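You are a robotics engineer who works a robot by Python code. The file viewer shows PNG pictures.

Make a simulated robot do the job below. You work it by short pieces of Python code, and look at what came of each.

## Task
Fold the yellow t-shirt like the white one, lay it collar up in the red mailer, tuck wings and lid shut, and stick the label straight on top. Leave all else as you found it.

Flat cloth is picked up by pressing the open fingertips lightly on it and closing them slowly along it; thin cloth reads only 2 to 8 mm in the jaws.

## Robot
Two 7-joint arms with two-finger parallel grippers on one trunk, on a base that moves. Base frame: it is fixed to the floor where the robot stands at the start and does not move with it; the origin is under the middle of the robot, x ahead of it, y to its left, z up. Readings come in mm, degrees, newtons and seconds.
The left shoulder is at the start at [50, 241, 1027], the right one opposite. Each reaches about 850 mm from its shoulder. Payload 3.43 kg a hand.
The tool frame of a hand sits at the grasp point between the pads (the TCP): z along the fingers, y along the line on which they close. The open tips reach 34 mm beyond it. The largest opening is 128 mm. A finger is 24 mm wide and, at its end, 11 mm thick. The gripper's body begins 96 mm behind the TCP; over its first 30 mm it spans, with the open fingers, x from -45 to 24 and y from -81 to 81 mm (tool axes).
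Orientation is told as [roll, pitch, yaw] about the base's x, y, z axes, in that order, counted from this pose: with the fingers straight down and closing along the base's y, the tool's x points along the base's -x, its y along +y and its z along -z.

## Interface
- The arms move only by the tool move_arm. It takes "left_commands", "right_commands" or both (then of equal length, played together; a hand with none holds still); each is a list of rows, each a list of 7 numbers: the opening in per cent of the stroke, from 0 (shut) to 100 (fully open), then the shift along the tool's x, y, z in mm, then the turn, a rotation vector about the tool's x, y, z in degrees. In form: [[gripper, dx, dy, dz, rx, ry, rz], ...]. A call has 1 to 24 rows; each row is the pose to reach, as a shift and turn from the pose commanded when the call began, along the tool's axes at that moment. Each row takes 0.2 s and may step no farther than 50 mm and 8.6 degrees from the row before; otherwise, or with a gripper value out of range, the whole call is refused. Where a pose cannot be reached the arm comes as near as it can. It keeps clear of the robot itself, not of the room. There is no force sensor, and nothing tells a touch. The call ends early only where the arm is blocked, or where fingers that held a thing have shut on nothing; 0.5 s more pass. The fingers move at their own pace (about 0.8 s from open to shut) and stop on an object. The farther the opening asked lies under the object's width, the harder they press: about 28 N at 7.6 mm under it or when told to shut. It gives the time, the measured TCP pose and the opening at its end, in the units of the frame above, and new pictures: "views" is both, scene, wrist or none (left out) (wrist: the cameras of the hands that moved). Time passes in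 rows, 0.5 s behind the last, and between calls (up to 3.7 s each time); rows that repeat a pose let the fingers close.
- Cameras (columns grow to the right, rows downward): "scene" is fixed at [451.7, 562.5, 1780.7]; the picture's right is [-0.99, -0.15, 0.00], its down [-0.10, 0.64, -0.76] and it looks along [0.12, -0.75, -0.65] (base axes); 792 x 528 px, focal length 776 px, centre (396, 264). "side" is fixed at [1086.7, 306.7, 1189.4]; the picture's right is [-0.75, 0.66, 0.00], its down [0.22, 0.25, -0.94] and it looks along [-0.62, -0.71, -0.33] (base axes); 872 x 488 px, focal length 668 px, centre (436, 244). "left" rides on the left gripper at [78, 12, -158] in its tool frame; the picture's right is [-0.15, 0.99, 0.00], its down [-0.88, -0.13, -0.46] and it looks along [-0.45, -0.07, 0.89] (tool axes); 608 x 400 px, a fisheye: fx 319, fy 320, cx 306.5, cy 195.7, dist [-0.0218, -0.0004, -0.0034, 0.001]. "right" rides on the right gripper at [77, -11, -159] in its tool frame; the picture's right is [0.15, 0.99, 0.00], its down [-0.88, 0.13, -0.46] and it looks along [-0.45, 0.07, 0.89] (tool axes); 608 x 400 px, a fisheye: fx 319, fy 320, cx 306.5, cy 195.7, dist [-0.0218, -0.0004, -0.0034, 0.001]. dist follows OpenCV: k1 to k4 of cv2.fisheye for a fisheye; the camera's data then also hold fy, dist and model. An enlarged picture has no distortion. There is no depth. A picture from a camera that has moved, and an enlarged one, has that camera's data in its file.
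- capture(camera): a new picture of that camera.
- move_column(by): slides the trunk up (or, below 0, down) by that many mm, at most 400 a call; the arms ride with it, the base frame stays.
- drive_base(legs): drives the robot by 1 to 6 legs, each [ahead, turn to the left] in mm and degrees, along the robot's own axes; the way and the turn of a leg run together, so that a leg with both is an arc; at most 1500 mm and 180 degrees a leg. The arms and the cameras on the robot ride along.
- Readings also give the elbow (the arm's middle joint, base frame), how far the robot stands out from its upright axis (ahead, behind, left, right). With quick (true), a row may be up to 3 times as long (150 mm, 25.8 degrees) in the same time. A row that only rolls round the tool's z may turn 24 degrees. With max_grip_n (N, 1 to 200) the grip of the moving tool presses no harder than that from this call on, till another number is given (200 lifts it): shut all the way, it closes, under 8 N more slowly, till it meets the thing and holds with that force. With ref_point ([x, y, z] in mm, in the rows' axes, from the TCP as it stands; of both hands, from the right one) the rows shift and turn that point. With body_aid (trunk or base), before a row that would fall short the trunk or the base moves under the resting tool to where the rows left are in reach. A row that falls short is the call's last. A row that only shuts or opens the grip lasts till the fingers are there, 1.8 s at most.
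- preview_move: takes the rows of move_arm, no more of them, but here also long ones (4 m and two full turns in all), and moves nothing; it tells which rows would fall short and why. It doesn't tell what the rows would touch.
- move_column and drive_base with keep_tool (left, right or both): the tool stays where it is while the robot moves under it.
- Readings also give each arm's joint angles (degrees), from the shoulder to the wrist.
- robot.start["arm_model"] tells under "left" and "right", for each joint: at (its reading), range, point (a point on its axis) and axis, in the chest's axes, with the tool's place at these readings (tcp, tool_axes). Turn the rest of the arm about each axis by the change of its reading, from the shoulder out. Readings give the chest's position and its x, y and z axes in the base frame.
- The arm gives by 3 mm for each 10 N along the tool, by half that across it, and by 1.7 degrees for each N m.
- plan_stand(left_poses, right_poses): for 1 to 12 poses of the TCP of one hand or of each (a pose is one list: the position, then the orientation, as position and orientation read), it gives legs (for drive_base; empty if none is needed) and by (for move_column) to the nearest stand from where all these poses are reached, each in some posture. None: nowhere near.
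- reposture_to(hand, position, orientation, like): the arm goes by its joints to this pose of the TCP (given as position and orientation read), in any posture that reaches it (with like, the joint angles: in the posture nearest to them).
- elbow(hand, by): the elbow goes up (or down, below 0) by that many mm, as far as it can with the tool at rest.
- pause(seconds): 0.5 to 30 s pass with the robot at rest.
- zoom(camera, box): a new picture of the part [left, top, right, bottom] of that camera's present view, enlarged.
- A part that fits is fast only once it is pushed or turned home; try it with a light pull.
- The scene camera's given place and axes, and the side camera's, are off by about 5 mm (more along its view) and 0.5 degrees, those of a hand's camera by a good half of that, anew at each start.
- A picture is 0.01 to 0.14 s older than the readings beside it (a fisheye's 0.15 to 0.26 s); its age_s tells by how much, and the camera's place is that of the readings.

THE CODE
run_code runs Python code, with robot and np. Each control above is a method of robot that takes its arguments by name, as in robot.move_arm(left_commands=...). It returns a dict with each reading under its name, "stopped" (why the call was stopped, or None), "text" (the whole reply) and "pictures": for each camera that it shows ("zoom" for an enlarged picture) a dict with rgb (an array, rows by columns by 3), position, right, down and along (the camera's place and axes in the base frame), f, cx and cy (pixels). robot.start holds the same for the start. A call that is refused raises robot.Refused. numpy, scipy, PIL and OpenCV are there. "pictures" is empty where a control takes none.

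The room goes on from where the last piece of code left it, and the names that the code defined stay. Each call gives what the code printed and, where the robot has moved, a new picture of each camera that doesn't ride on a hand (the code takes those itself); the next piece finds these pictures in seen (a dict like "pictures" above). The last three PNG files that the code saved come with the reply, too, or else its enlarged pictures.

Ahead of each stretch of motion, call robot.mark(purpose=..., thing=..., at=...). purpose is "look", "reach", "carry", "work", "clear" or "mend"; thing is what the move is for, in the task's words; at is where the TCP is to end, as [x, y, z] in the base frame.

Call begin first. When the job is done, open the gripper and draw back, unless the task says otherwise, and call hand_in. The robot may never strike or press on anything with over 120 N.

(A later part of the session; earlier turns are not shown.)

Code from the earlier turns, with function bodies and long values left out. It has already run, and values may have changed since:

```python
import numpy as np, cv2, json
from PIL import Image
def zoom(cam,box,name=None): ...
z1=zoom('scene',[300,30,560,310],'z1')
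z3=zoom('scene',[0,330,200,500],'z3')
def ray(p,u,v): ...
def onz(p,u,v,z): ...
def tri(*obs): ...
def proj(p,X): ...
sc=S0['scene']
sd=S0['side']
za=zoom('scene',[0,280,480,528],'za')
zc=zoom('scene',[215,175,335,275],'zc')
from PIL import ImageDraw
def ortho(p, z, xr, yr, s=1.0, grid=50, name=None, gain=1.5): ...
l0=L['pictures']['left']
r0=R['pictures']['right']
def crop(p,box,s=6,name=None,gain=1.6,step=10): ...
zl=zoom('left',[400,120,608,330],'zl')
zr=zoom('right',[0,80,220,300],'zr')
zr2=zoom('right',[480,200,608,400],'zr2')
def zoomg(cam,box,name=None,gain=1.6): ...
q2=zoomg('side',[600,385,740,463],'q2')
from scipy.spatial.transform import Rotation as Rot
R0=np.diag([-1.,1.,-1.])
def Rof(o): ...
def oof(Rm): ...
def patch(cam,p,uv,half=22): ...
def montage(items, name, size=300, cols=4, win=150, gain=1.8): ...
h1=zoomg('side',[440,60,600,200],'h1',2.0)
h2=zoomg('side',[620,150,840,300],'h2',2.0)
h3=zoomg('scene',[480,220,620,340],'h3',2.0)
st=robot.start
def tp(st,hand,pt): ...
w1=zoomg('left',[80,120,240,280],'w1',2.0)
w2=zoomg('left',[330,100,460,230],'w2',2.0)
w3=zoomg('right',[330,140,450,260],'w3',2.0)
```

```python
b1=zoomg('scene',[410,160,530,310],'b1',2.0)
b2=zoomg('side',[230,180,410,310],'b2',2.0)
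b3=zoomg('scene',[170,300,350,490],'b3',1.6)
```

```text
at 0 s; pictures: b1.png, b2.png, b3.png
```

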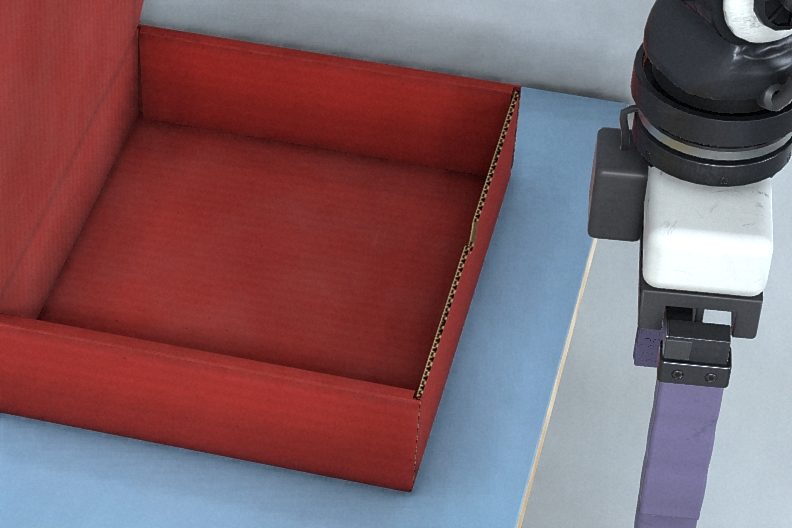

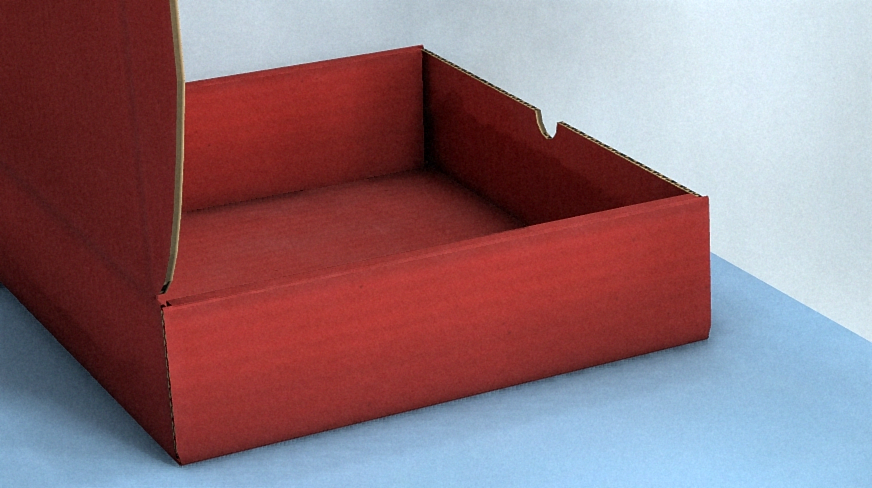

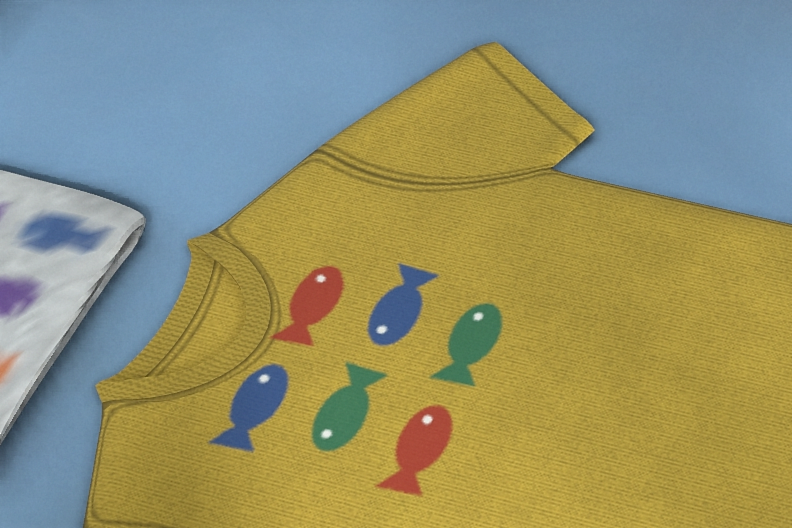

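```python
b4=zoomg('side',[180,300,520,488],'b4',1.4)
b5=zoomg('side',[25,240,185,355],'b5',1.6)
b6=zoomg('left',[0,160,110,340],'b6',2.0)
```

```text
at 0 s; pictures: b4.png, b5.png, b6.png
```

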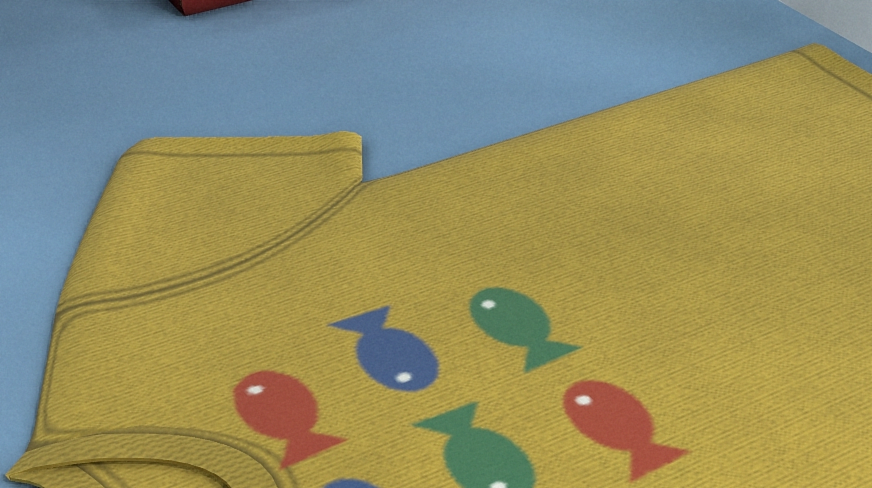

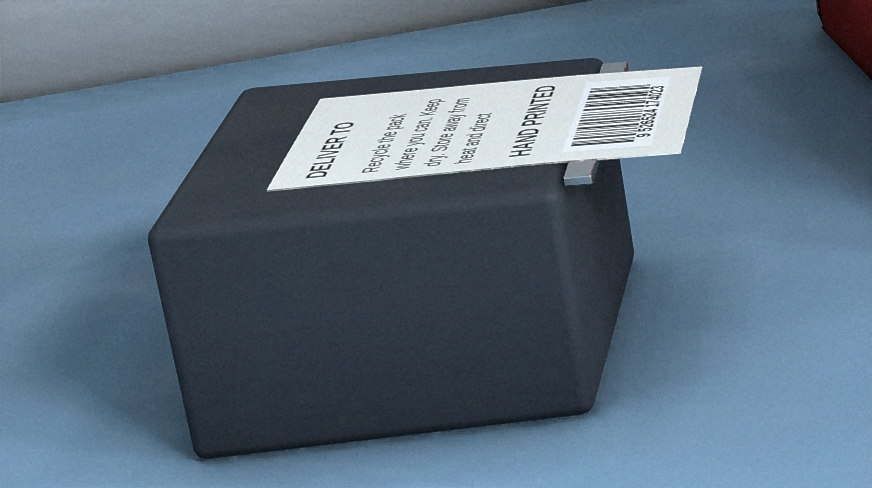

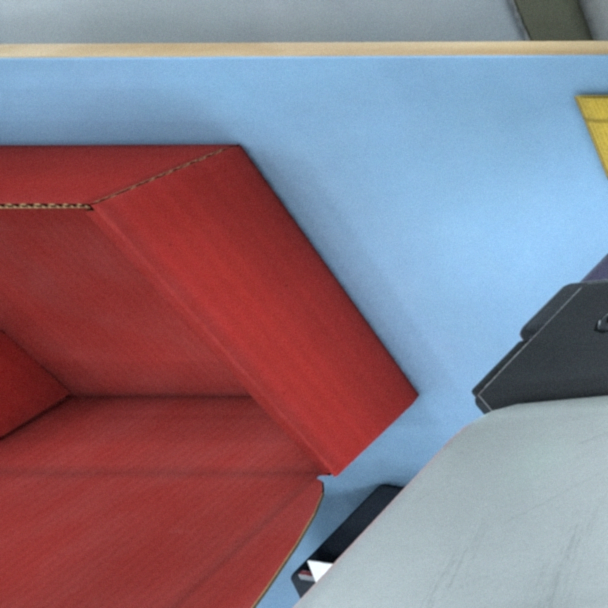

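```python
from scipy.optimize import least_squares
CAMS=['scene','side','left','right']
CORR={c:np.zeros(6) for c in CAMS}
def fix(p,cam,Rt=None,corr=None):
    # apply pose correction; for hand cameras it is in tool axes (Rt = tool rotation at picture time)
    c=(corr or CORR)[cam]; q=dict(p)
    B=np.eye(3) if Rt is None else Rt
    dR=Rot.from_rotvec(np.radians(B@c[3:])).as_matrix()
    q['position']=np.array(p['position'])+B@c[:3]
    for k in('right','down','along'): q[k]=dR@np.array(p[k])
    return q
RL0=Rof(st['left_orientation']);RR0=Rof(st['right_orientation'])
def O(cam,p,u,v,w=1.0,Rt=None):
    if Rt is None: Rt={'left':RL0,'right':RR0}.get(cam)
    return (cam,p,Rt,np.array([u,v],float),w)
known=[(tp(st,'right',[-12,-64,34]),[O('side',h1,269,373),O('scene',h3,341,192),O('right',zr,593,277)]),
(tp(st,'right',[12,-64,34]),[O('side',h1,305,366),O('right',zr,592,229)]),
(tp(st,'right',[-12,64,34]),[O('side',h1,494,430),O('right',w3,324,265)]),
(tp(st,'right',[12,64,34]),[O('right',w3,370,120)]),
(tp(st,'right',[0,74,34]),[O('scene',h3,370,464,0.6)]),
(tp(st,'left',[-12,-64,34]),[O('side',h2,191,414),O('left',w1,547,276)]),
(tp(st,'left',[12,-64,34]),[O('side',h2,228,398),O('left',w1,522,188)]),
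(tp(st,'left',[12,64,34]),[O('left',w2,317,190)]),
(tp(st,'left',[-12,64,34]),[O('left',w2,317,328)])]
free={'hemR':[O('left',w1,113,261),O('right',w3,137,307),O('left',b6,576,96),O('side',b4,815,44,0.4)],
'hemL':[O('left',w2,131,402),O('side',q2,662,328),O('right',zr2,238,50,0.3)],
'bFLb':[O('left',b6,240,145),O('scene',b1,412,491),O('side',b2,709,338)],
'bFLt':[O('left',b6,93,208,.5),O('scene',b1,416,401,.5),O('side',b2,706,196,.5)],
'bBLb':[O('left',b6,418,396),O('scene',z1,254,464,.7),O('side',b2,181,464)],
'bBLt':[O('left',b6,336,475,.5),O('scene',z1,252,415,.5),O('side',b2,165,306,.5)],
'bFRt':[O('right',zr,99,232,.5),O('scene',b1,520,87,.5),O('side',b2,422,46,.5)],
'bBRin':[O('left',b6,70,396,.5),O('scene',b1,141,119,.5),O('right',zr,262,427,.5)],
'notch':[O('right',zr,343,290,.5),O('scene',b1,468,245,.5),O('side',b2,559,123,.5)],
'e1':[O('scene',b3,320.5,278.5),O('side',b4,255,389.5)],
'e2':[O('scene',b3,381.5,329.5),O('side',b4,403.5,377.5)],
'e3':[O('scene',b3,478,316.5),O('side',b4,488,304)],
'e4':[O('scene',b3,427,419.5),O('side',b4,583,400)],
'colR':[O('scene',b3,188,241),O('side',b4,6,476)],
'lTL':[O('scene',zc,252,231),O('side',b5,267,190)],
'lTR':[O('scene',zc,389,127),O('side',b5,320,98)],
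'lBR':[O('scene',zc,625,232),O('side',b5,702,67)],
'lBL':[O('scene',zc,492,342),O('side',b5,681,154)],
}
def BA(known,free,extra=None):
    names=list(free)
    X0=[tri(*[(fix(p,c,Rt),*uv) for c,p,Rt,uv,w in free[n]])[0] for n in names]
    def res(x):
        corr={c:x[6*i:6*i+6] for i,c in enumerate(CAMS)}
        P={n:x[24+3*i:27+3*i] for i,n in enumerate(names)}
        r=[]
        for X,obs in known+[(P[n],free[n]) for n in names]:
            for c,p,Rt,uv,w in obs:
                q=fix(p,c,Rt,corr); dist=np.linalg.norm(X-q['position'])
                sig=np.hypot(0.5,dist*1.5/p['f'])
                r+=list((proj(q,X)[0]-uv)*dist/p['f']/sig*w)
        for c in CAMS:
            k=1 if c in('scene','side') else 0.55
            r+=list(corr[c][:3]/(5*k))+list(corr[c][3:]/(0.5*k))
        if extra: r+=extra(P)
        return np.array(r)
    s=least_squares(res,np.r_[np.concatenate([CORR[c] for c in CAMS]),np.ravel(X0)])
    x=s.x
    return {c:x[6*i:6*i+6] for i,c in enumerate(CAMS)},{n:x[24+3*i:27+3*i] for i,n in enumerate(names)},s
def extra(P):
    z=[P[n][2] for n in('e1','e2','e3','e4')]; zl=[P[n][2] for n in('lTL','lTR','lBR','lBL')]
    return list((np.array(z)-np.mean(z))/0.7)+[(P['bFLb'][2]-P['bBLb'][2])/0.5,(P['hemL'][2]-P['hemR'][2])/0.7,(P['bFLt'][2]-P['bFRt'][2])/0.7,(np.mean(z)-P['hemL'][2]-2)/2]
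corr,PT,s=BA(known,free,extra)
np.set_printoptions(precision=2)
for c in corr: print(c,corr[c])
np.set_printoptions(precision=1)
for n in PT: print(n,PT[n])
print('rms',np.sqrt(np.mean(s.fun**2)),np.abs(s.fun).max())
CORR=corr
```

```text
scene [ 1.42  2.43 -0.37  0.55 -0.37  0.05]
side [ 6.78  6.81 -3.11  0.36 -0.12 -0.2 ]
left [-3.05 -1.18 -1.04  0.51 -0.03 -0.23]
right [-3.86 -1.15  2.32 -0.16 -0.12 -0.17]
hemR [ 474.8 -257.4  779.6]
hemL [518.   72.9 779.8]
bFLb [ 477.9 -484.2  780.2]
bFLt [ 478.9 -483.   845.5]
bBLb [ 709.8 -516.1  780.3]
bBLt [ 710.1 -515.3  844.8]
bFRt [ 441.  -766.8  845.6]
bBRin [ 667.7 -785.1  787. ]
notch [ 461.9 -615.1  844.1]
e1 [ 848.1 -188.8  781.9]
e2 [ 802.  -158.3  781.8]
e3 [ 749.5 -175.7  781.9]
e4 [ 759.4 -102.7  781.8]
colR [ 936.4 -206.   779.7]
lTL [ 929.6 -568.2  855. ]
lTR [ 896.9 -637.3  855.3]
lBR [ 793.7 -588.6  854. ]
lBL [ 826.3 -520.3  853.3]
rms 0.5215322914218103 1.8839844969366812
at 0 s; pictures: none, as the robot has not moved
```

```python
ZT=778.5
scf=fix(sc,'scene');sdf=fix(sd,'side');l0f=fix(l0,'left',RL0);r0f=fix(r0,'right',RR0)
F=lambda p,c:fix(p,c,{'left':RL0,'right':RR0}.get(c))
# table front edge
E=[onz(F(w1,'left'),5,200,ZT),onz(F(w2,'left'),600,312,ZT),onz(F(b6,'left'),5,57,ZT),onz(F(zr,'right'),40,98,ZT),onz(F(w3,'right'),2,182,ZT),onz(F(b1,'scene'),517,520,ZT)]
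E=np.array(E);print(E)
k=np.polyfit(E[:,1],E[:,0],1);print(k,np.degrees(np.arctan(k[0])))
TH=-np.degrees(np.arctan(k[0]))
eu=np.array([np.cos(np.radians(TH)),np.sin(np.radians(TH)),0]);ev=np.array([-eu[1],eu[0],0])
hm=(PT['hemL']+PT['hemR'])/2
ORG=np.array([np.polyval(k,hm[1]),hm[1],ZT]); ORG=ORG+ev*((hm-ORG)@ev)
def T(X): X=np.array(X,float)-ORG; return np.stack([X@eu,X@ev,X[...,2]],-1)
def Bf(u,v,w=0): return ORG+u*eu+v*ev+np.array([0,0,w])
print('TH',TH,'ORG',ORG)
for n in PT: print(n,T(PT[n]))
def orthoT(p,w,ur,vr,s=1.0,grid=50,name=None,gain=1.5):
    us=np.arange(ur[1],ur[0],-1/s); vs=np.arange(vr[1],vr[0],-1/s)
    V,U=np.meshgrid(vs,us)
    P=ORG+U.reshape(-1,1)*eu+V.reshape(-1,1)*ev+np.array([0,0,w])
    uv=proj(p,P).astype(np.float32)
    uv[((P-p['position'])@p['along']<0)]=-10
    im=cv2.remap(p['rgb'],uv[:,0].reshape(U.shape),uv[:,1].reshape(U.shape),cv2.INTER_CUBIC)
    I=Image.fromarray(np.clip(im.astype(float)*gain,0,255).astype(np.uint8))
    if grid:
        d=ImageDraw.Draw(I,'RGBA')
        for x in range(int(np.ceil(ur[0]/grid))*grid,int(ur[1])+1,grid):
            v=(ur[1]-x)*s; d.line([(0,v),(I.size[0],v)],fill=(255,255,255,70)); d.text((2,v),str(x),fill=(255,255,0,255))
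        for y in range(int(np.ceil(vr[0]/grid))*grid,int(vr[1])+1,grid):
            u=(vr[1]-y)*s; d.line([(u,0),(u,I.size[1])],fill=(255,255,255,70)); d.text((u+2,2),str(y),fill=(255,255,0,255))
    if name: I.save(name+'.png')
    return I
orthoT(scf,3,(-50,720),(-850,350),1.1,name='o1')
orthoT(F(z3,'scene'),18,(420,720),(-150,250),2.5,grid=20,name='o2')
print('bin corner',T(tri((F(za,'scene'),180,487),(F(h2,'side'),385,317))[0]),tri((F(za,'scene'),180,487),(F(h2,'side'),385,317)))
print('table corner',T(onz(F(zr,'right'),40,98,ZT)),T(onz(F(z1,'scene'),46,212,ZT)),T(onz(F(z1,'scene'),590,299,ZT)))
g1=zoomg('right',[520,220,608,340],'g1',2.0)
```

```text
[[ 444.6 -287.2  778.5]
 [ 509.7  194.3  778.5]
 [ 405.5 -580.   778.5]
 [ 372.5 -853.5  778.5]
 [ 443.3 -302.4  778.5]
 [ 422.  -472.8  778.5]]
[  0.1 483.3] 7.480301007186543
TH -7.480301007186543 ORG [471.6 -89.  778.5]
hemR [  25.1 -166.6    1.1]
hemL [ 24.9 166.6   1.3]
bFLb [  57.7 -391.     1.7]
bFLt [  58.5 -389.7   67. ]
bBLb [ 291.8 -392.5    1.8]
bBLt [ 292.  -391.6   66.3]
bFRt [  57.9 -676.    67.1]
bBRin [ 285.1 -664.6    8.5]
notch [  58.9 -522.8   65.6]
e1 [386.3 -49.9   3.4]
e2 [336.6 -25.7   3.3]
e3 [286.9 -49.7   3.4]
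e4 [287.1  23.9   3.3]
colR [476.  -55.5   1.2]
lTL [ 516.5 -415.4   76.5]
lTR [ 493.1 -488.3   76.8]
lBR [ 384.4 -453.3   75.5]
lBL [ 407.9 -381.4   74.8]
bin corner [301.4 316.  305.1] (array([ 811.6,  185.1, 1083.6]), [0.5, 0.5])
table corner [   1.3 -770.9    0. ] [ 700.1 -773.9    0. ] [   8.3 -773.4    0. ]
at 0 s; pictures: o1.png, o2.png, g1.png
```

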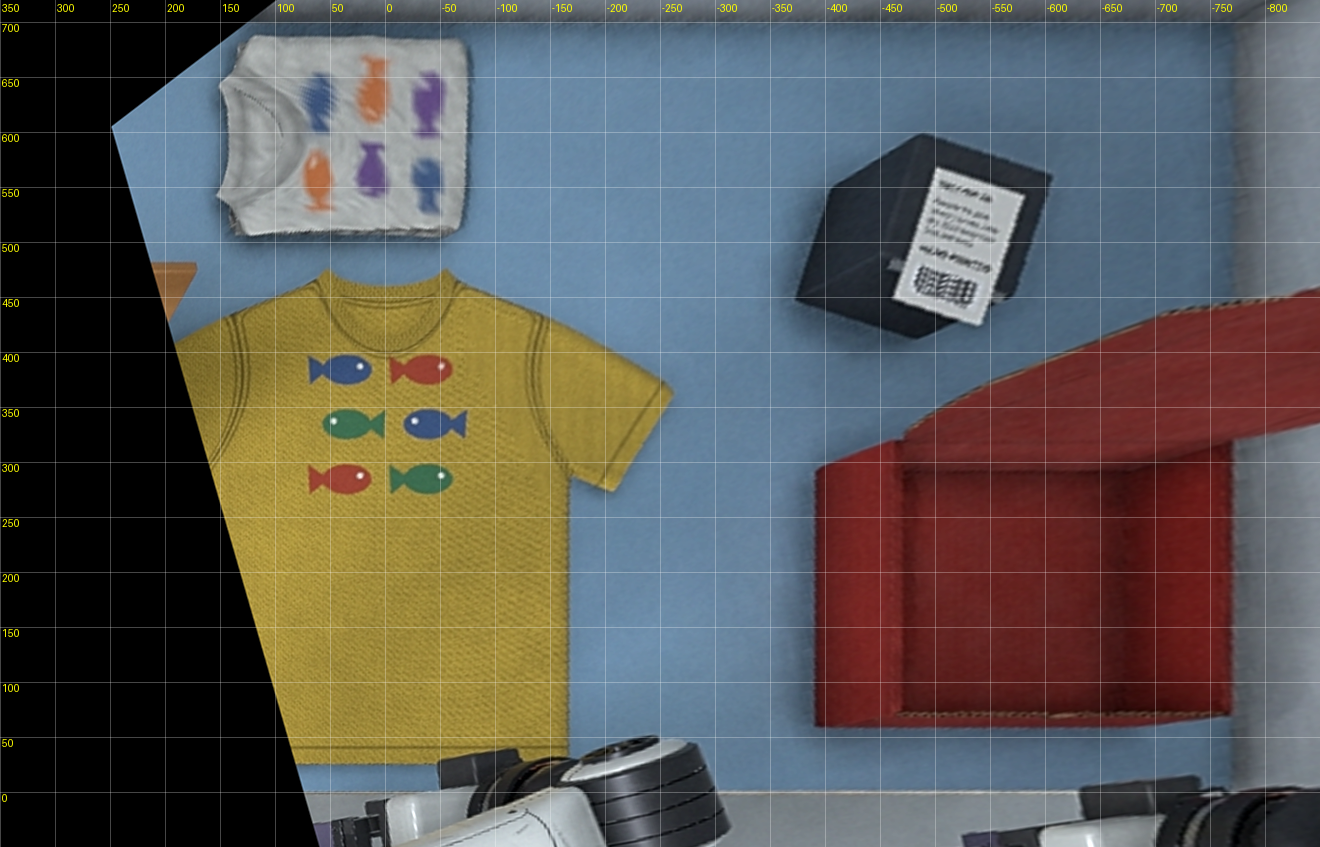

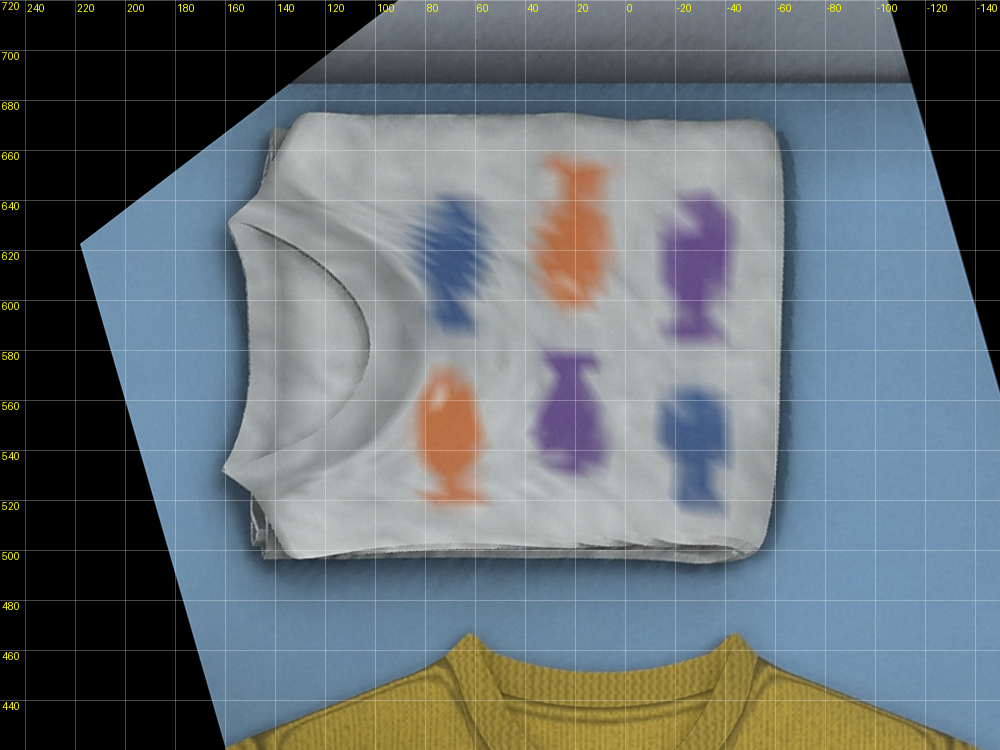

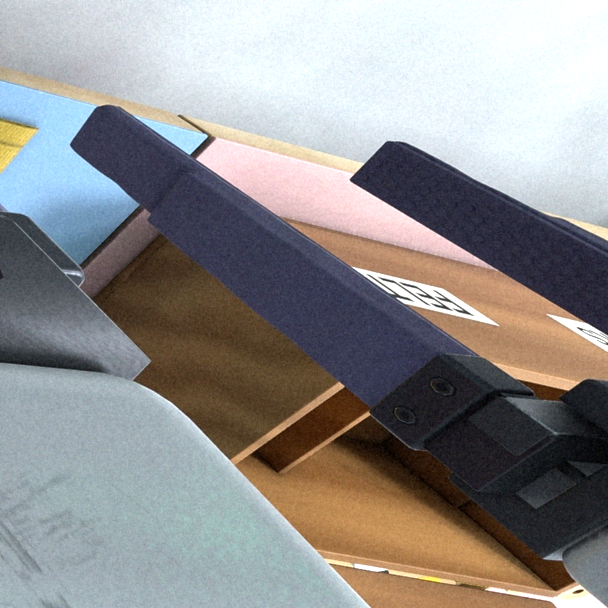

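```python
t1=zoomg('scene',[560,250,792,528],'t1',1.8)
t2=zoomg('side',[560,0,872,440],'t2',1.8)
t3=zoomg('right',[330,0,608,130],'t3',2.0)
print(onz(r0f,410,22,0),onz(r0f,490,50,0))
```

```text
[135.2  -7.1   0. ] [139.1 343.7   0. ]
at 0 s; pictures: t1.png, t2.png, t3.png
```

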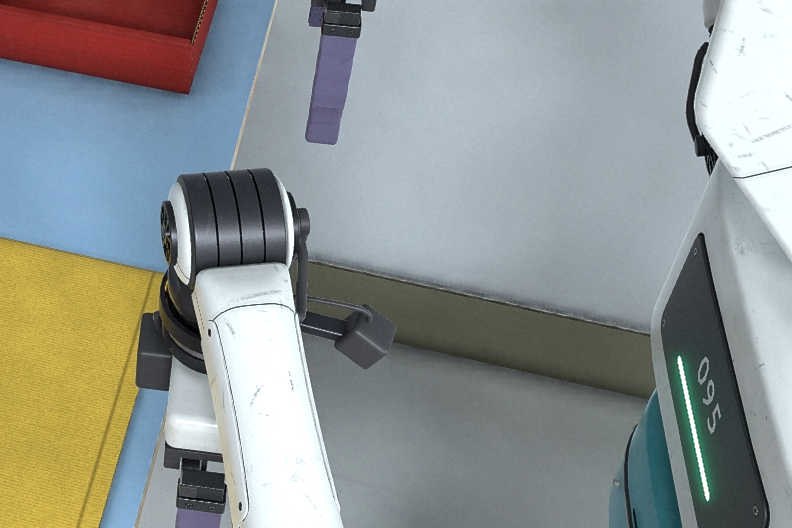

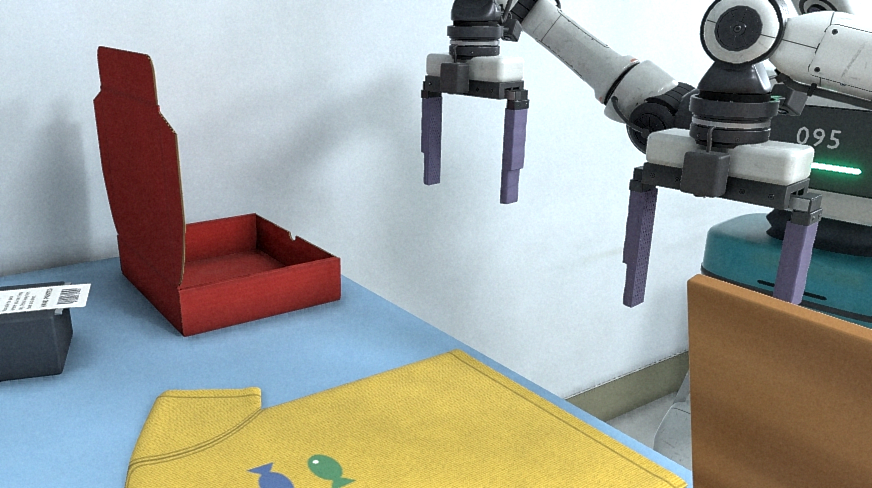

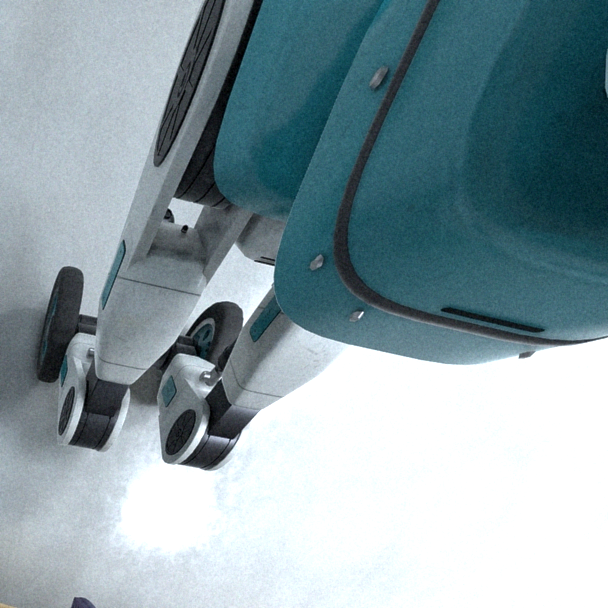

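```python
t1f,t3f,h2f=F(t1,'scene'),F(t3,'right'),F(h2,'side')
print('vent',tri((t3f,442,311),(h2f,563,338)),tri((t3f,545,329),(h2f,765,388)))
print('band corner',tri((t3f,352,285),(h2f,397,297)),tri((t1f,622,470),(h2f,397,297)))
print('led',tri((t1f,680,356),(F(t2,'side'),795,162)),tri((t1f,707,499),(F(t2,'side'),860,170)))
for z in(750,700,650,600): print(z,onz(t3f,276,290,z),onz(t3f,480,364,z))
m1=zoomg('scene',[320,40,440,170],'m1',2.0)
m2=zoomg('side',[150,30,290,140],'m2',2.4)
m3=zoomg('scene',[310,150,430,280],'m3',2.0)
```

```text
vent (array([138.3, -40.8, 848.7]), [1.1, 1.1]) (array([135.8,  41.2, 849.1]), [1.0, 1.0])
band corner (array([ 137.6, -116.1,  848.8]), [0.6, 0.6]) (array([139.1, -99.2, 840.9]), [18.0, 18.0])
led (array([ 151.9,  -28.8, 1018.2]), [12.7, 12.7]) (array([ 150.3,   51.3, 1012.4]), [0.3, 0.3])
750 [  97.3 -102.1  750. ] [115.3 135.5 750. ]
700 [ 72.  -69.8 700. ] [ 92.4 198.3 700. ]
650 [ 46.7 -37.4 650. ] [ 69.4 261.2 650. ]
600 [ 21.5  -5.  600. ] [ 46.5 324.  600. ]
at 0 s; pictures: m1.png, m2.png, m3.png
```

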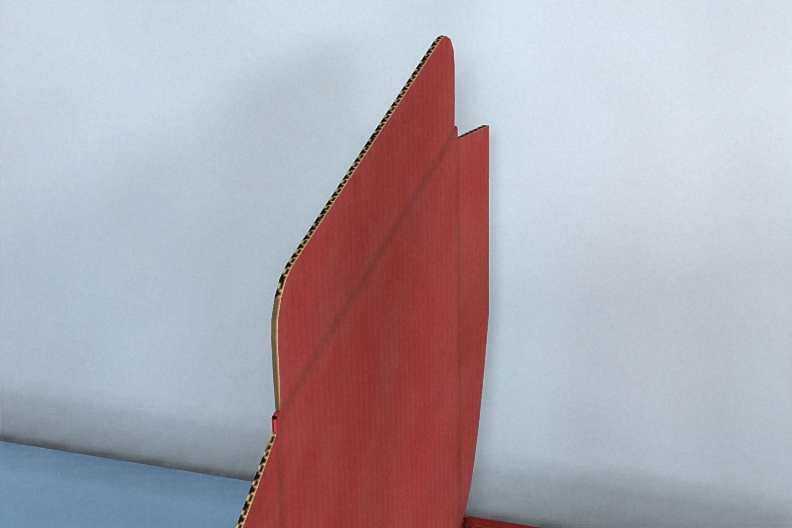

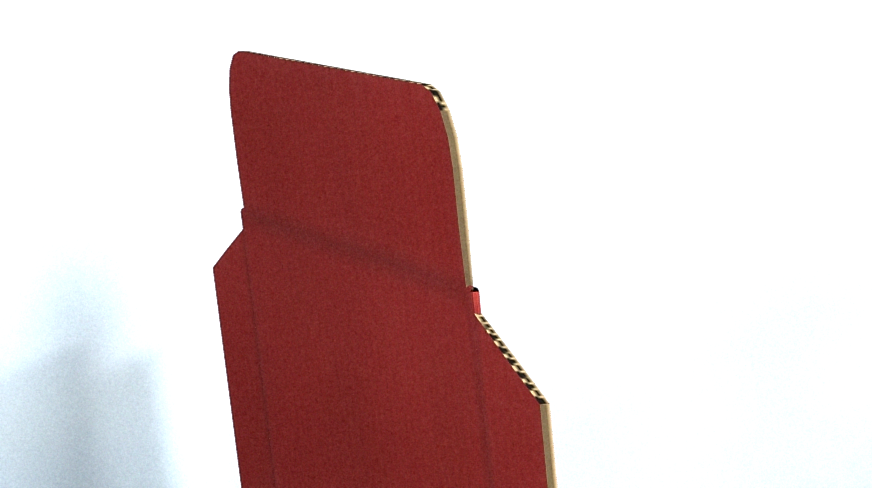

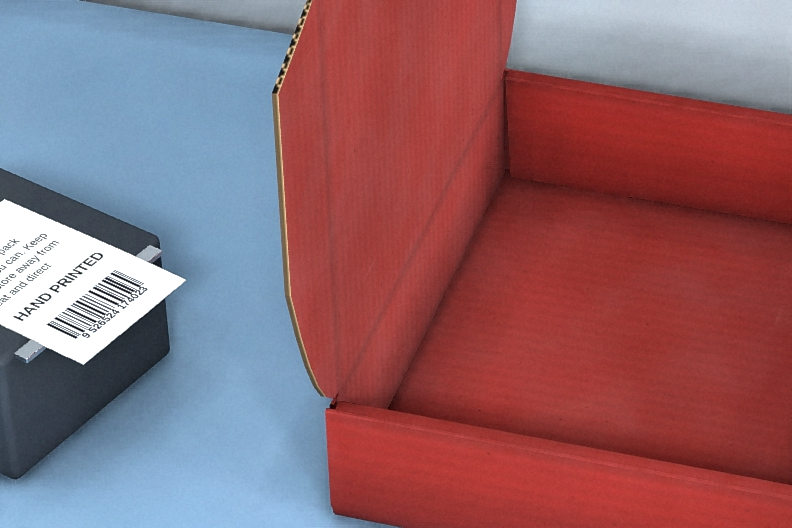

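```python
m1f,m2f,m3f,b2f=F(m1,'scene'),F(m2,'side'),F(m3,'scene'),F(b2,'side')
for n,o in {'creaseL':((m1f,276,414),(m2f,475,290)),'creaseR':((m1f,456,128),(m2f,243,209)),'wingLtopout':((m3f,277,94),(m2f,543,402)),
 'wingRtopout':((m1f,487,125),(m2f,214,268)),'wingLtopin':((m1f,274,433),(m2f,480,315)),'flapL':((m1f,288,262),(m2f,428,85)),'flapR':((m1f,442,36),(m2f,243,51)),
 'wingLknee':((m3f,288,297),(b2f,181,82)),'wingLbot':((m3f,320,393),(b2f,170,285)),'hingeL':((m3f,333,402),(b2f,165,296))}.items():
    X,e=tri(*o); print(n,T(X),e)
g1f=F(g1,'right'); zlf=F(zl,'left'); zr2f=F(zr2,'right')
print('table left corner',T(onz(g1f,208,137,ZT)),'bin front bottom',T(onz(zlf,400,230,ZT)),T(onz(g1f,165,237,ZT)))
print('FELT',T(tri((zlf,411,281),(g1f,498,325))[0]))
o,d=ray(zlf,450,325); u0=T(onz(zlf,400,230,ZT))[0]; t=(u0-(o-ORG)@eu)/(d@eu); print('bin top front',T(o+t*d))
AM=st['arm_model']
class Arm:
    def __init__(s,h):
        m=AM[h]; s.q0=np.array(m['at']);s.rng=np.array(m['range']);s.P=np.array(m['point']);s.A=np.array(m['axis']);s.A/=np.linalg.norm(s.A,axis=1)[:,None]
        s.tcp=np.array(m['tcp']);s.R=np.array(m['tool_axes']).T; s.h=h
    def fk(s,q):
        Rm=np.eye(3);t=np.zeros(3);pts=[];axs=[]
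        for i in range(7):
            pts.append(Rm@s.P[i]+t);axs.append(Rm@s.A[i])
            a=s.A[i];th=np.radians(q[i]-s.q0[i]);K=np.array([[0,-a[2],a[1]],[a[2],0,-a[0]],[-a[1],a[0],0]])
            Ri=np.eye(3)+np.sin(th)*K+(1-np.cos(th))*K@K
            t=t+Rm@(s.P[i]-Ri@s.P[i]);Rm=Rm@Ri
        return Rm@s.tcp+t,Rm@s.R,np.array(pts),np.array(axs)
    def ik(s,p,Rm,q,it=60,margin=3,center=0.02):
        q=np.array(q,float);mid=s.rng.mean(1);half=(s.rng[:,1]-s.rng[:,0])/2
        for k in range(it):
            pp,RR,pts,axs=s.fk(q)
            e=np.r_[(p-pp)/300,Rot.from_matrix(Rm@RR.T).as_rotvec()]
            J=np.r_[np.cross(axs,pp-pts).T/300,axs.T]
            x=(q-mid)/half
            W=np.diag(1/(1+20*np.maximum(0,np.abs(x)-0.8)**2*25))
            Jp=W@J.T@np.linalg.inv(J@W@J.T+1e-4*np.eye(6))
            dq=Jp@e+(np.eye(7)-Jp@J)@(-center*np.sign(x)*np.abs(x)**5*3)*(k<it-10)
            dq=dq/max(1,np.abs(dq).max()/0.3)
            q=np.clip(q+np.degrees(dq),s.rng[:,0]+margin,s.rng[:,1]-margin)
            if center==0 and np.linalg.norm(e)<1e-4: break
        pp,RR,pts,axs=s.fk(q)
        return q,np.linalg.norm(p-pp),np.degrees(np.linalg.norm(Rot.from_matrix(Rm@RR.T).as_rotvec())),pts
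ARM={h:Arm(h) for h in('left','right')}
P=ARM['left'].P;print('upper',np.linalg.norm(P[3]-P[1]),'fore',np.linalg.norm(P[5]-P[3]))
print('robot in table frame',T([0,0,ZT]))
r=robot.preview_move(left_commands=[[100,-300,0,0,0,0,0]]);print(r['text']);print(r.keys())
```

```text
creaseL [ 291.2 -405.2  295.2] [0.1, 0.1]
creaseR [ 291.2 -666.9  295.6] [0.8, 0.8]
wingLtopout [ 291.3 -350.4  269.1] [0.9, 0.9]
wingRtopout [ 291.6 -722.2  269.3] [0.5, 0.5]
wingLtopin [ 291.4 -401.8  288.2] [0.0, 0.0]
flapL [ 291.6 -430.1  352.2] [0.5, 0.5]
flapR [ 290.3 -644.6  352.1] [0.1, 0.1]
wingLknee [ 291.7 -349.3  163.9] [0.3, 0.3]
wingLbot [ 292.6 -385.    78.8] [1.8, 1.8]
hingeL [ 290.7 -393.7   69.6] [0.5, 0.5]
table left corner [ -0.4 276.5   0. ] bin front bottom [ 46.9 523.5   0. ] [ 82.1 315.5   0. ]
FELT [ 45.3 457.4  69.9]
bin top front [ 46.9 435.1 112.5]
upper 310.67351029658136 fore 300.69612568172545
robot in table frame [-479.2   26.9    0. ]
left hand would fall short: row 1 (row 1: the arm is stretched; short by 135.0 mm and 0.0 degrees; no clear posture reaches the last pose from here; it does with the base 200.0 mm ahead and 0.0 to the left; with body_aid the robot looks for a place from which the rows are in reach)
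dict_keys(['stopped', 'text', 'left hand would fall short', 'pictures'])
at 0 s; pictures: scene, side
```

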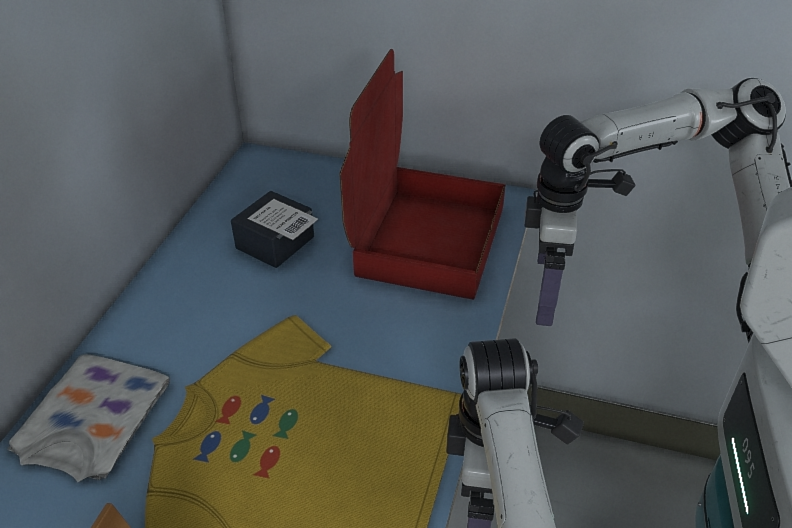

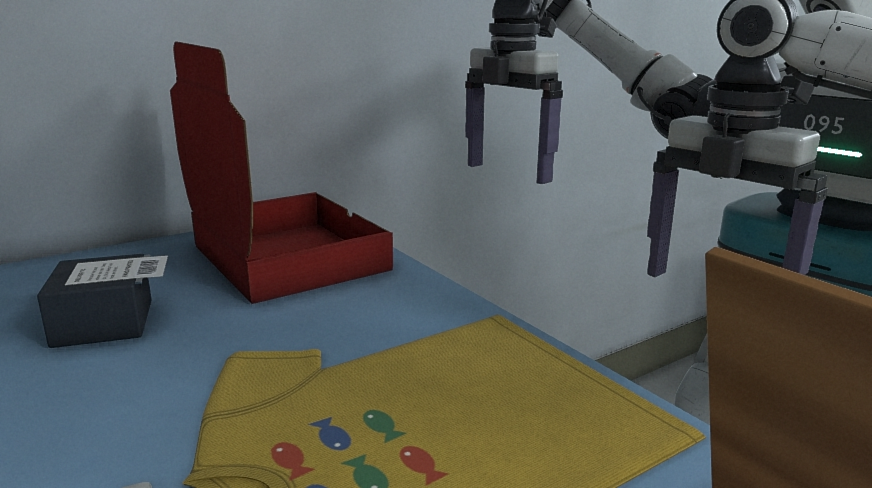

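```python
from scipy.spatial.transform import Slerp
from scipy.interpolate import PchipInterpolator, CubicSpline
RT=np.stack([eu,ev,[0,0,1.]],1)   # table axes in base frame
def Rz(a): return Rot.from_euler('z',a,degrees=True).as_matrix()
def Rax(ax,a): ax=np.array(ax,float); return Rot.from_rotvec(np.radians(a)*ax/np.linalg.norm(ax)).as_matrix()
def ori(yaw,tilt=0,toward=0):
    # table-frame tool rotation: yaw about z, then the fingers lean by tilt towards heading 'toward'
    t=np.radians(toward)
    return Rax([np.sin(t),-np.cos(t),0],tilt)@Rz(yaw)@R0
def tip(u,v,w,Rm): return np.array([u,v,w],float)-34*Rm[:,2]
# all planning in the table frame; stance=(u,v,heading,chest z above table)
def spheres(h,q,stance,gap=20):
    p,Rm,pts,_=ARM[h].fk(q); C=Rz(stance[2]);o=np.array([stance[0],stance[1],stance[3]])
    S=[]
    for t in np.linspace(0,1,7): S.append((*(pts[1]*(1-t)+pts[3]*t),55,0))
    for t in np.linspace(0.15,1,7): S.append((*(pts[3]*(1-t)+pts[5]*t),46,1))
    for z in(-236,-200,-170): S.append((*(p+Rm@[0,0,z]),50,2))
    for y in(-55,-20,20,55):
        for z in(-120,-150): S.append((*(p+Rm@[0,y,z]),30,3))
    S.append((*(p+Rm@[-30,0,-135]),25,3))
    S.append((*(p+Rm@[88,12 if h=='left' else -11,-170]),24,4));S.append((*(p+Rm@[55,0,-185]),15,4))
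    for s in(-1,1):
        for z in(-80,-55,-30,-5,22): S.append((*(p+Rm@[0,s*(gap/2+7),z]),12,5))
    S=np.array(S); Sc=S.copy(); S[:,:3]=S[:,:3]@C.T+o
    return S,Sc
OBST={'wall':([-3000,-2000,-800],[3000,-773,2000]),'back':([700,-2000,-800],[2000,2000,2000]),'bin':([45,314,0],[310,900,115]),'binlid':([285,314,0],[320,900,308]),
 'box':([58,-677,0],[292,-391,67]),'lid':([288,-668,0],[294,-404,353]),'wings':([288,-723,75],[294,-349,285]),'disp':([400,-515,0],[555,-370,77]),'table':([0,-773,-30],[700,1200,0])}
def boxd(S,b):
    d=np.maximum(np.maximum(np.array(b[0])-S[:,:3],S[:,:3]-np.array(b[1])),0); return np.linalg.norm(d,axis=1)-S[:,3]
PART=['upper','fore','wrist','body','cam','finger']
def clear(SS,skip=()):
    out=[]
    for h,(S,Sc) in SS.items():
        for n,b in OBST.items():
            d=boxd(S,b)
            if n=='table' or n in skip: d=np.where(S[:,4]==5,999,d)
            i=d.argmin(); out.append((round(d[i]),h[0]+'.'+PART[int(S[i,4])]+'-'+n))
        m=Sc[:,4]>0; d=boxd(Sc[m],([-130,-135,-400],[150,135,120])); i=d.argmin(); out.append((round(d[i]),h[0]+'.'+PART[int(Sc[m][i,4])]+'-trunk'))
    if len(SS)==2:
        A=SS['left'][0];B=SS['right'][0]
        D=np.linalg.norm(A[:,None,:3]-B[None,:,:3],axis=2)-A[:,None,3]-B[None,:,3]; i,j=np.unravel_index(D.argmin(),D.shape)
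        out.append((round(D[i,j]),'l.'+PART[int(A[i,4])]+'-r.'+PART[int(B[j,4])]))
    return sorted(out)
def simulate(paths,stance,q0,every=3,skip=(),quiet=False):
    q={h:np.array(q0[h],float) for h in q0}; n=max(len(v) for v in paths.values()); worst=[];emax=0
    C=Rz(stance[2]);o=np.array([stance[0],stance[1],stance[3]])
    for i in range(n):
        SS={};msg=''
        for h in q:
            g=20
            if h in paths:
                p,Rm,g=paths[h][i]
                q[h],ep,er,pts=ARM[h].ik(C.T@(p-o),C.T@Rm,q[h],it=14)
                emax=max(emax,ep+er*3)
                msg+=f" {h[0]} e{ep:.0f}/{er:.0f} q{np.round(q[h]).astype(int)} el{np.round(C@pts[3]+o).astype(int)}"
            SS[h]=spheres(h,q[h],stance,g)
        c=clear(SS,skip); worst.append(c[0])
        if not quiet and (i%every==0 or i==n-1): print(i,msg,c[:2])
    if not quiet: print('worst',min(worst),'ik err',round(emax,1))
    return q,min(worst),emax
def ease(n,a=0.25,b=0.25):
    t=(np.arange(n*20)+0.5)/(n*20); v=np.minimum(1,np.minimum((t+0.02)/max(a,1e-6),(1-t+0.02)/max(b,1e-6))); s=np.cumsum(v); return (s/s[-1])[19::20]
def through(keys,ts,ss):
    # keys: [(p,R,gap)], at parameters ts; sampled at ss
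    ts=np.array(ts,float)
    Pp=PchipInterpolator(ts,np.array([k[0] for k in keys])); G=PchipInterpolator(ts,[k[2] for k in keys])
    Sl=Slerp(ts,Rot.from_matrix([k[1] for k in keys]))
    ss=np.clip(ss,ts[0],ts[-1])
    return [(Pp(s),Sl(s).as_matrix(),float(G(s))) for s in ss]
def steps(path,start):
    pr=[start]+list(path)
    return max(np.linalg.norm(b[0]-a[0]) for a,b in zip(pr,pr[1:])),max(np.degrees(Rot.from_matrix(a[1].T@b[1]).magnitude()) for a,b in zip(pr,pr[1:]))
Q0={h:np.array(st[h+'_joint angles']) for h in('left','right')}
def fkT(h,q,stance):
    p,Rm,_,_=ARM[h].fk(q);C=Rz(stance[2]); return C@p+np.array([stance[0],stance[1],stance[3]]),C@Rm
for vr in(0,40):
    stance=(-215,vr,0,249); print('=== v',vr)
    paths={}
    for h,sg in(('left',1),('right',-1)):
        p,Rm=fkT(h,Q0[h],stance); Rg=ori(sg*117)
        paths[h]=through([(p,Rm,128),(tip(400,sg*145,70,Rg),Rg,40),(tip(412,sg*145,3,Rg),Rg,40)],[0,.8,1],ease(22))
    qg,_,_=simulate(paths,stance,Q0,every=7)
    uc=245
    keys={'left':[],'right':[]}
    for h,sg in(('left',1),('right',-1)):
        K=keys[h]; K.append(paths[h][-1])
        Rm=ori(sg*117,35,0);K.append((tip(340,sg*145,230,Rm),Rm,0))
        Rm=ori(sg*117+45,45 if sg<0 else 20,20);K.append((tip(uc-sg*102,130+sg*102,440,Rm),Rm,0))
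        Rm=ori(sg*117+90,50 if sg<0 else 15,35 if sg<0 else 0);K.append((tip(uc-sg*145,215,430,Rm),Rm,0))
        Rm=ori(sg*117+90,25 if sg<0 else 15,20 if sg<0 else -70);K.append((tip(uc-sg*145,30,200,Rm),Rm,0))
        Rm=ori(sg*117+90,10 if sg<0 else 25,0 if sg<0 else -90);K.append((tip(uc-sg*145,-180,8,Rm),Rm,0))
    p2={h:through(keys[h],range(6),np.linspace(0,5,41)) for h in keys}
    simulate(p2,stance,qg,every=4)
```

```text
=== v 0
0  l e0/0 q[ 106   16  -85   87  -74  100 -105] el[126 305 336] r e0/0 q[ -16  124   33  109  -55   92 -144] el[-100 -492  420] [(90, 'r.body-wings'), (95, 'r.body-lid')]
7  l e0/0 q[ 112   18 -101   70  -69   93  -82] el[116 318 357] r e2/0 q[-58 144  71  81 -65  95 -90] el[  60 -408  383] [(68, 'r.body-wings'), (89, 'l.fore-binlid')]
14  l e0/0 q[ 107   12 -106   47  -70   92  -41] el[131 289 331] r e154/19 q[-63 144  67  59 -64  87 -36] el[  72 -408  361] [(21, 'r.fore-lid'), (37, 'r.body-wings')]
21  l e0/0 q[  97   10 -105   41  -75   87  -33] el[142 276 284] r e187/23 q[-63 144  57  59 -59  75 -29] el[  72 -410  358] [(-3, 'r.fore-lid'), (24, 'r.fore-wings')]
worst (-3, 'r.fore-lid') ik err 256.0
0  l e0/0 q[  97   10 -104   41  -76   87  -33] el[142 276 283] r e187/23 q[-63 144  57  59 -59  75 -29] el[  72 -410  358] [(-3, 'r.fore-lid'), (24, 'r.fore-wings')]
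4  l e0/0 q[ 112   27 -102   79  -84   81  -12] el[100 364 354] r e46/6 q[-63 144  75  88 -82  80  -7] el[  71 -408  364] [(70, 'l.fore-binlid'), (102, 'r.fore-wings')]
8  l e0/0 q[126  36 -97 102 -91  83   3] el[ 49 408 400] r e0/0 q[-52 144  80 102 -89  81   3] el[  44 -407  407] [(75, 'l.cam-r.cam'), (133, 'l.body-binlid')]
12  l e0/0 q[ 149   35 -101   92  -67  101   14] el[-27 403 476] r e79/10 q[-47 144  90  86 -84  86 -23] el[  26 -407  430] [(135, 'l.finger-binlid'), (155, 'l.cam-r.cam')]
16  l e17/2 q[ 167   31 -115   78  -48  112   23] el[-95 385 515] r e195/22 q[-41 144  90  75 -78  81 -42] el[   8 -407  447] [(195, 'l.finger-binlid'), (205, 'l.upper-bin')]
20  l e29/3 q[ 167   33 -113   81  -44  112   50] el[-97 397 509] r e299/31 q[-44 144  90  74 -82  72 -54] el[  17 -407  438] [(205, 'l.upper-bin'), (209, 'l.finger-trunk')]
24  l e21/3 q[ 167   36 -110   83  -41  112   76] el[-99 407 503] r e365/36 q[-47 144  90  73 -83  65 -71] el[  28 -407  427] [(189, 'l.finger-trunk'), (196, 'r.fore-lid')]
28  l e0/0 q[154  40 -98 101 -40 102  94] el[-54 426 473] r e312/33 q[-54 144  90  74 -81  74 -78] el[  47 -407  404] [(143, 'l.finger-trunk'), (158, 'r.fore-lid')]
32  l e0/0 q[137  33 -96 117 -50  76 110] el[ 23 391 446] r e211/24 q[-63 144  86  78 -84  80 -85] el[  70 -407  367] [(94, 'l.body-trunk'), (94, 'r.body-wings')]
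36  l e0/0 q[ 125   17 -101  117  -64   56  122] el[ 86 313 418] r e132/16 q[-63 144  73  80 -78  73 -96] el[  71 -408  363] [(64, 'r.body-wings'), (86, 'r.fore-lid')]
40  l e0/0 q[ 112   -1 -107  104  -77   44  129] el[125 215 358] r e90/11 q[ -63  144   57   77  -71   66 -109] el[  72 -410  358] [(20, 'r.fore-wings'), (54, 'r.fore-lid')]
worst (-3, 'r.fore-lid') ik err 476.1
=== v 40
0  l e0/0 q[ 106   15  -85   87  -74  100 -105] el[127 344 336] r e0/0 q[ -16  124   33  109  -55   92 -145] el[-100 -452  420] [(99, 'l.fore-binlid'), (100, 'r.body-wings')]
7  l e0/0 q[ 111   14 -101   67  -69   93  -81] el[121 337 357] r e0/0 q[-53 143  64  81 -61  93 -94] el[  47 -374  397] [(76, 'l.fore-binlid'), (85, 'r.body-wings')]
14  l e0/0 q[ 106    6 -106   42  -69   92  -39] el[135 297 328] r e127/16 q[-63 144  65  58 -63  87 -41] el[  72 -369  360] [(50, 'l.fore-binlid'), (50, 'r.body-wings')]
21  l e0/0 q[  97    4 -104   35  -75   88  -32] el[144 281 280] r e162/20 q[-63 144  54  58 -58  75 -33] el[  72 -370  357] [(23, 'r.fore-wings'), (29, 'r.fore-lid')]
worst (23, 'r.fore-wings') ik err 222.8
0  l e0/0 q[  96    4 -103   35  -76   88  -32] el[144 281 280] r e162/20 q[-63 144  54  58 -58  75 -33] el[  72 -370  357] [(23, 'r.fore-wings'), (29, 'r.fore-lid')]
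4  l e0/0 q[ 112   21 -102   76  -83   81   -9] el[111 374 357] r e7/1 q[-62 144  72  89 -81  79 -11] el[  69 -368  367] [(65, 'l.fore-binlid'), (85, 'l.cam-r.cam')]
8  l e0/0 q[126  30 -97  99 -90  83   6] el[ 63 417 411] r e0/0 q[-47 139  73 104 -87  77  -2] el[  17 -392  413] [(75, 'l.cam-r.cam'), (133, 'l.body-binlid')]
12  l e0/0 q[148  29 -99  90 -66 101  18] el[-15 414 486] r e35/4 q[-46 144  90  87 -84  87 -27] el[  25 -367  430] [(112, 'l.cam-r.cam'), (135, 'l.finger-binlid')]
16  l e7/1 q[ 167   26 -113   77  -46  112   27] el[-93 399 527] r e154/17 q[-41 144  90  75 -77  82 -46] el[   8 -367  447] [(196, 'l.upper-bin'), (201, 'l.finger-binlid')]
20  l e17/2 q[ 167   28 -111   79  -41  112   54] el[-95 412 522] r e257/27 q[-44 144  90  74 -80  72 -58] el[  17 -367  438] [(193, 'l.finger-trunk'), (196, 'l.upper-bin')]
24  l e8/1 q[ 167   31 -108   82  -39  112   80] el[-97 423 517] r e323/32 q[-47 144  90  73 -81  65 -76] el[  28 -367  427] [(172, 'l.finger-trunk'), (196, 'l.upper-bin')]
28  l e0/0 q[153  34 -95  99 -40 100  98] el[-40 438 486] r e270/29 q[-54 144  90  74 -80  75 -82] el[  47 -367  404] [(132, 'l.body-trunk'), (175, 'r.fore-lid')]
32  l e0/0 q[137  25 -96 113 -50  73 113] el[ 36 394 458] r e169/19 q[-63 144  86  79 -83  80 -90] el[  70 -367  367] [(94, 'l.body-trunk'), (129, 'r.body-wings')]
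36  l e0/0 q[ 125    9 -101  111  -63   55  123] el[ 90 311 424] r e93/11 q[ -63  144   72   80  -78   73 -100] el[  71 -368  362] [(100, 'r.body-wings'), (103, 'l.body-trunk')]
40  l e0/0 q[ 112   -9 -107   96  -74   44  127] el[119 216 356] r e60/8 q[ -63  144   54   76  -70   65 -114] el[  72 -370  357] [(40, 'r.fore-wings'), (82, 'r.fore-lid')]
worst (23, 'r.fore-wings') ik err 422.8
at 0 s; pictures: none, as the robot has not moved
```

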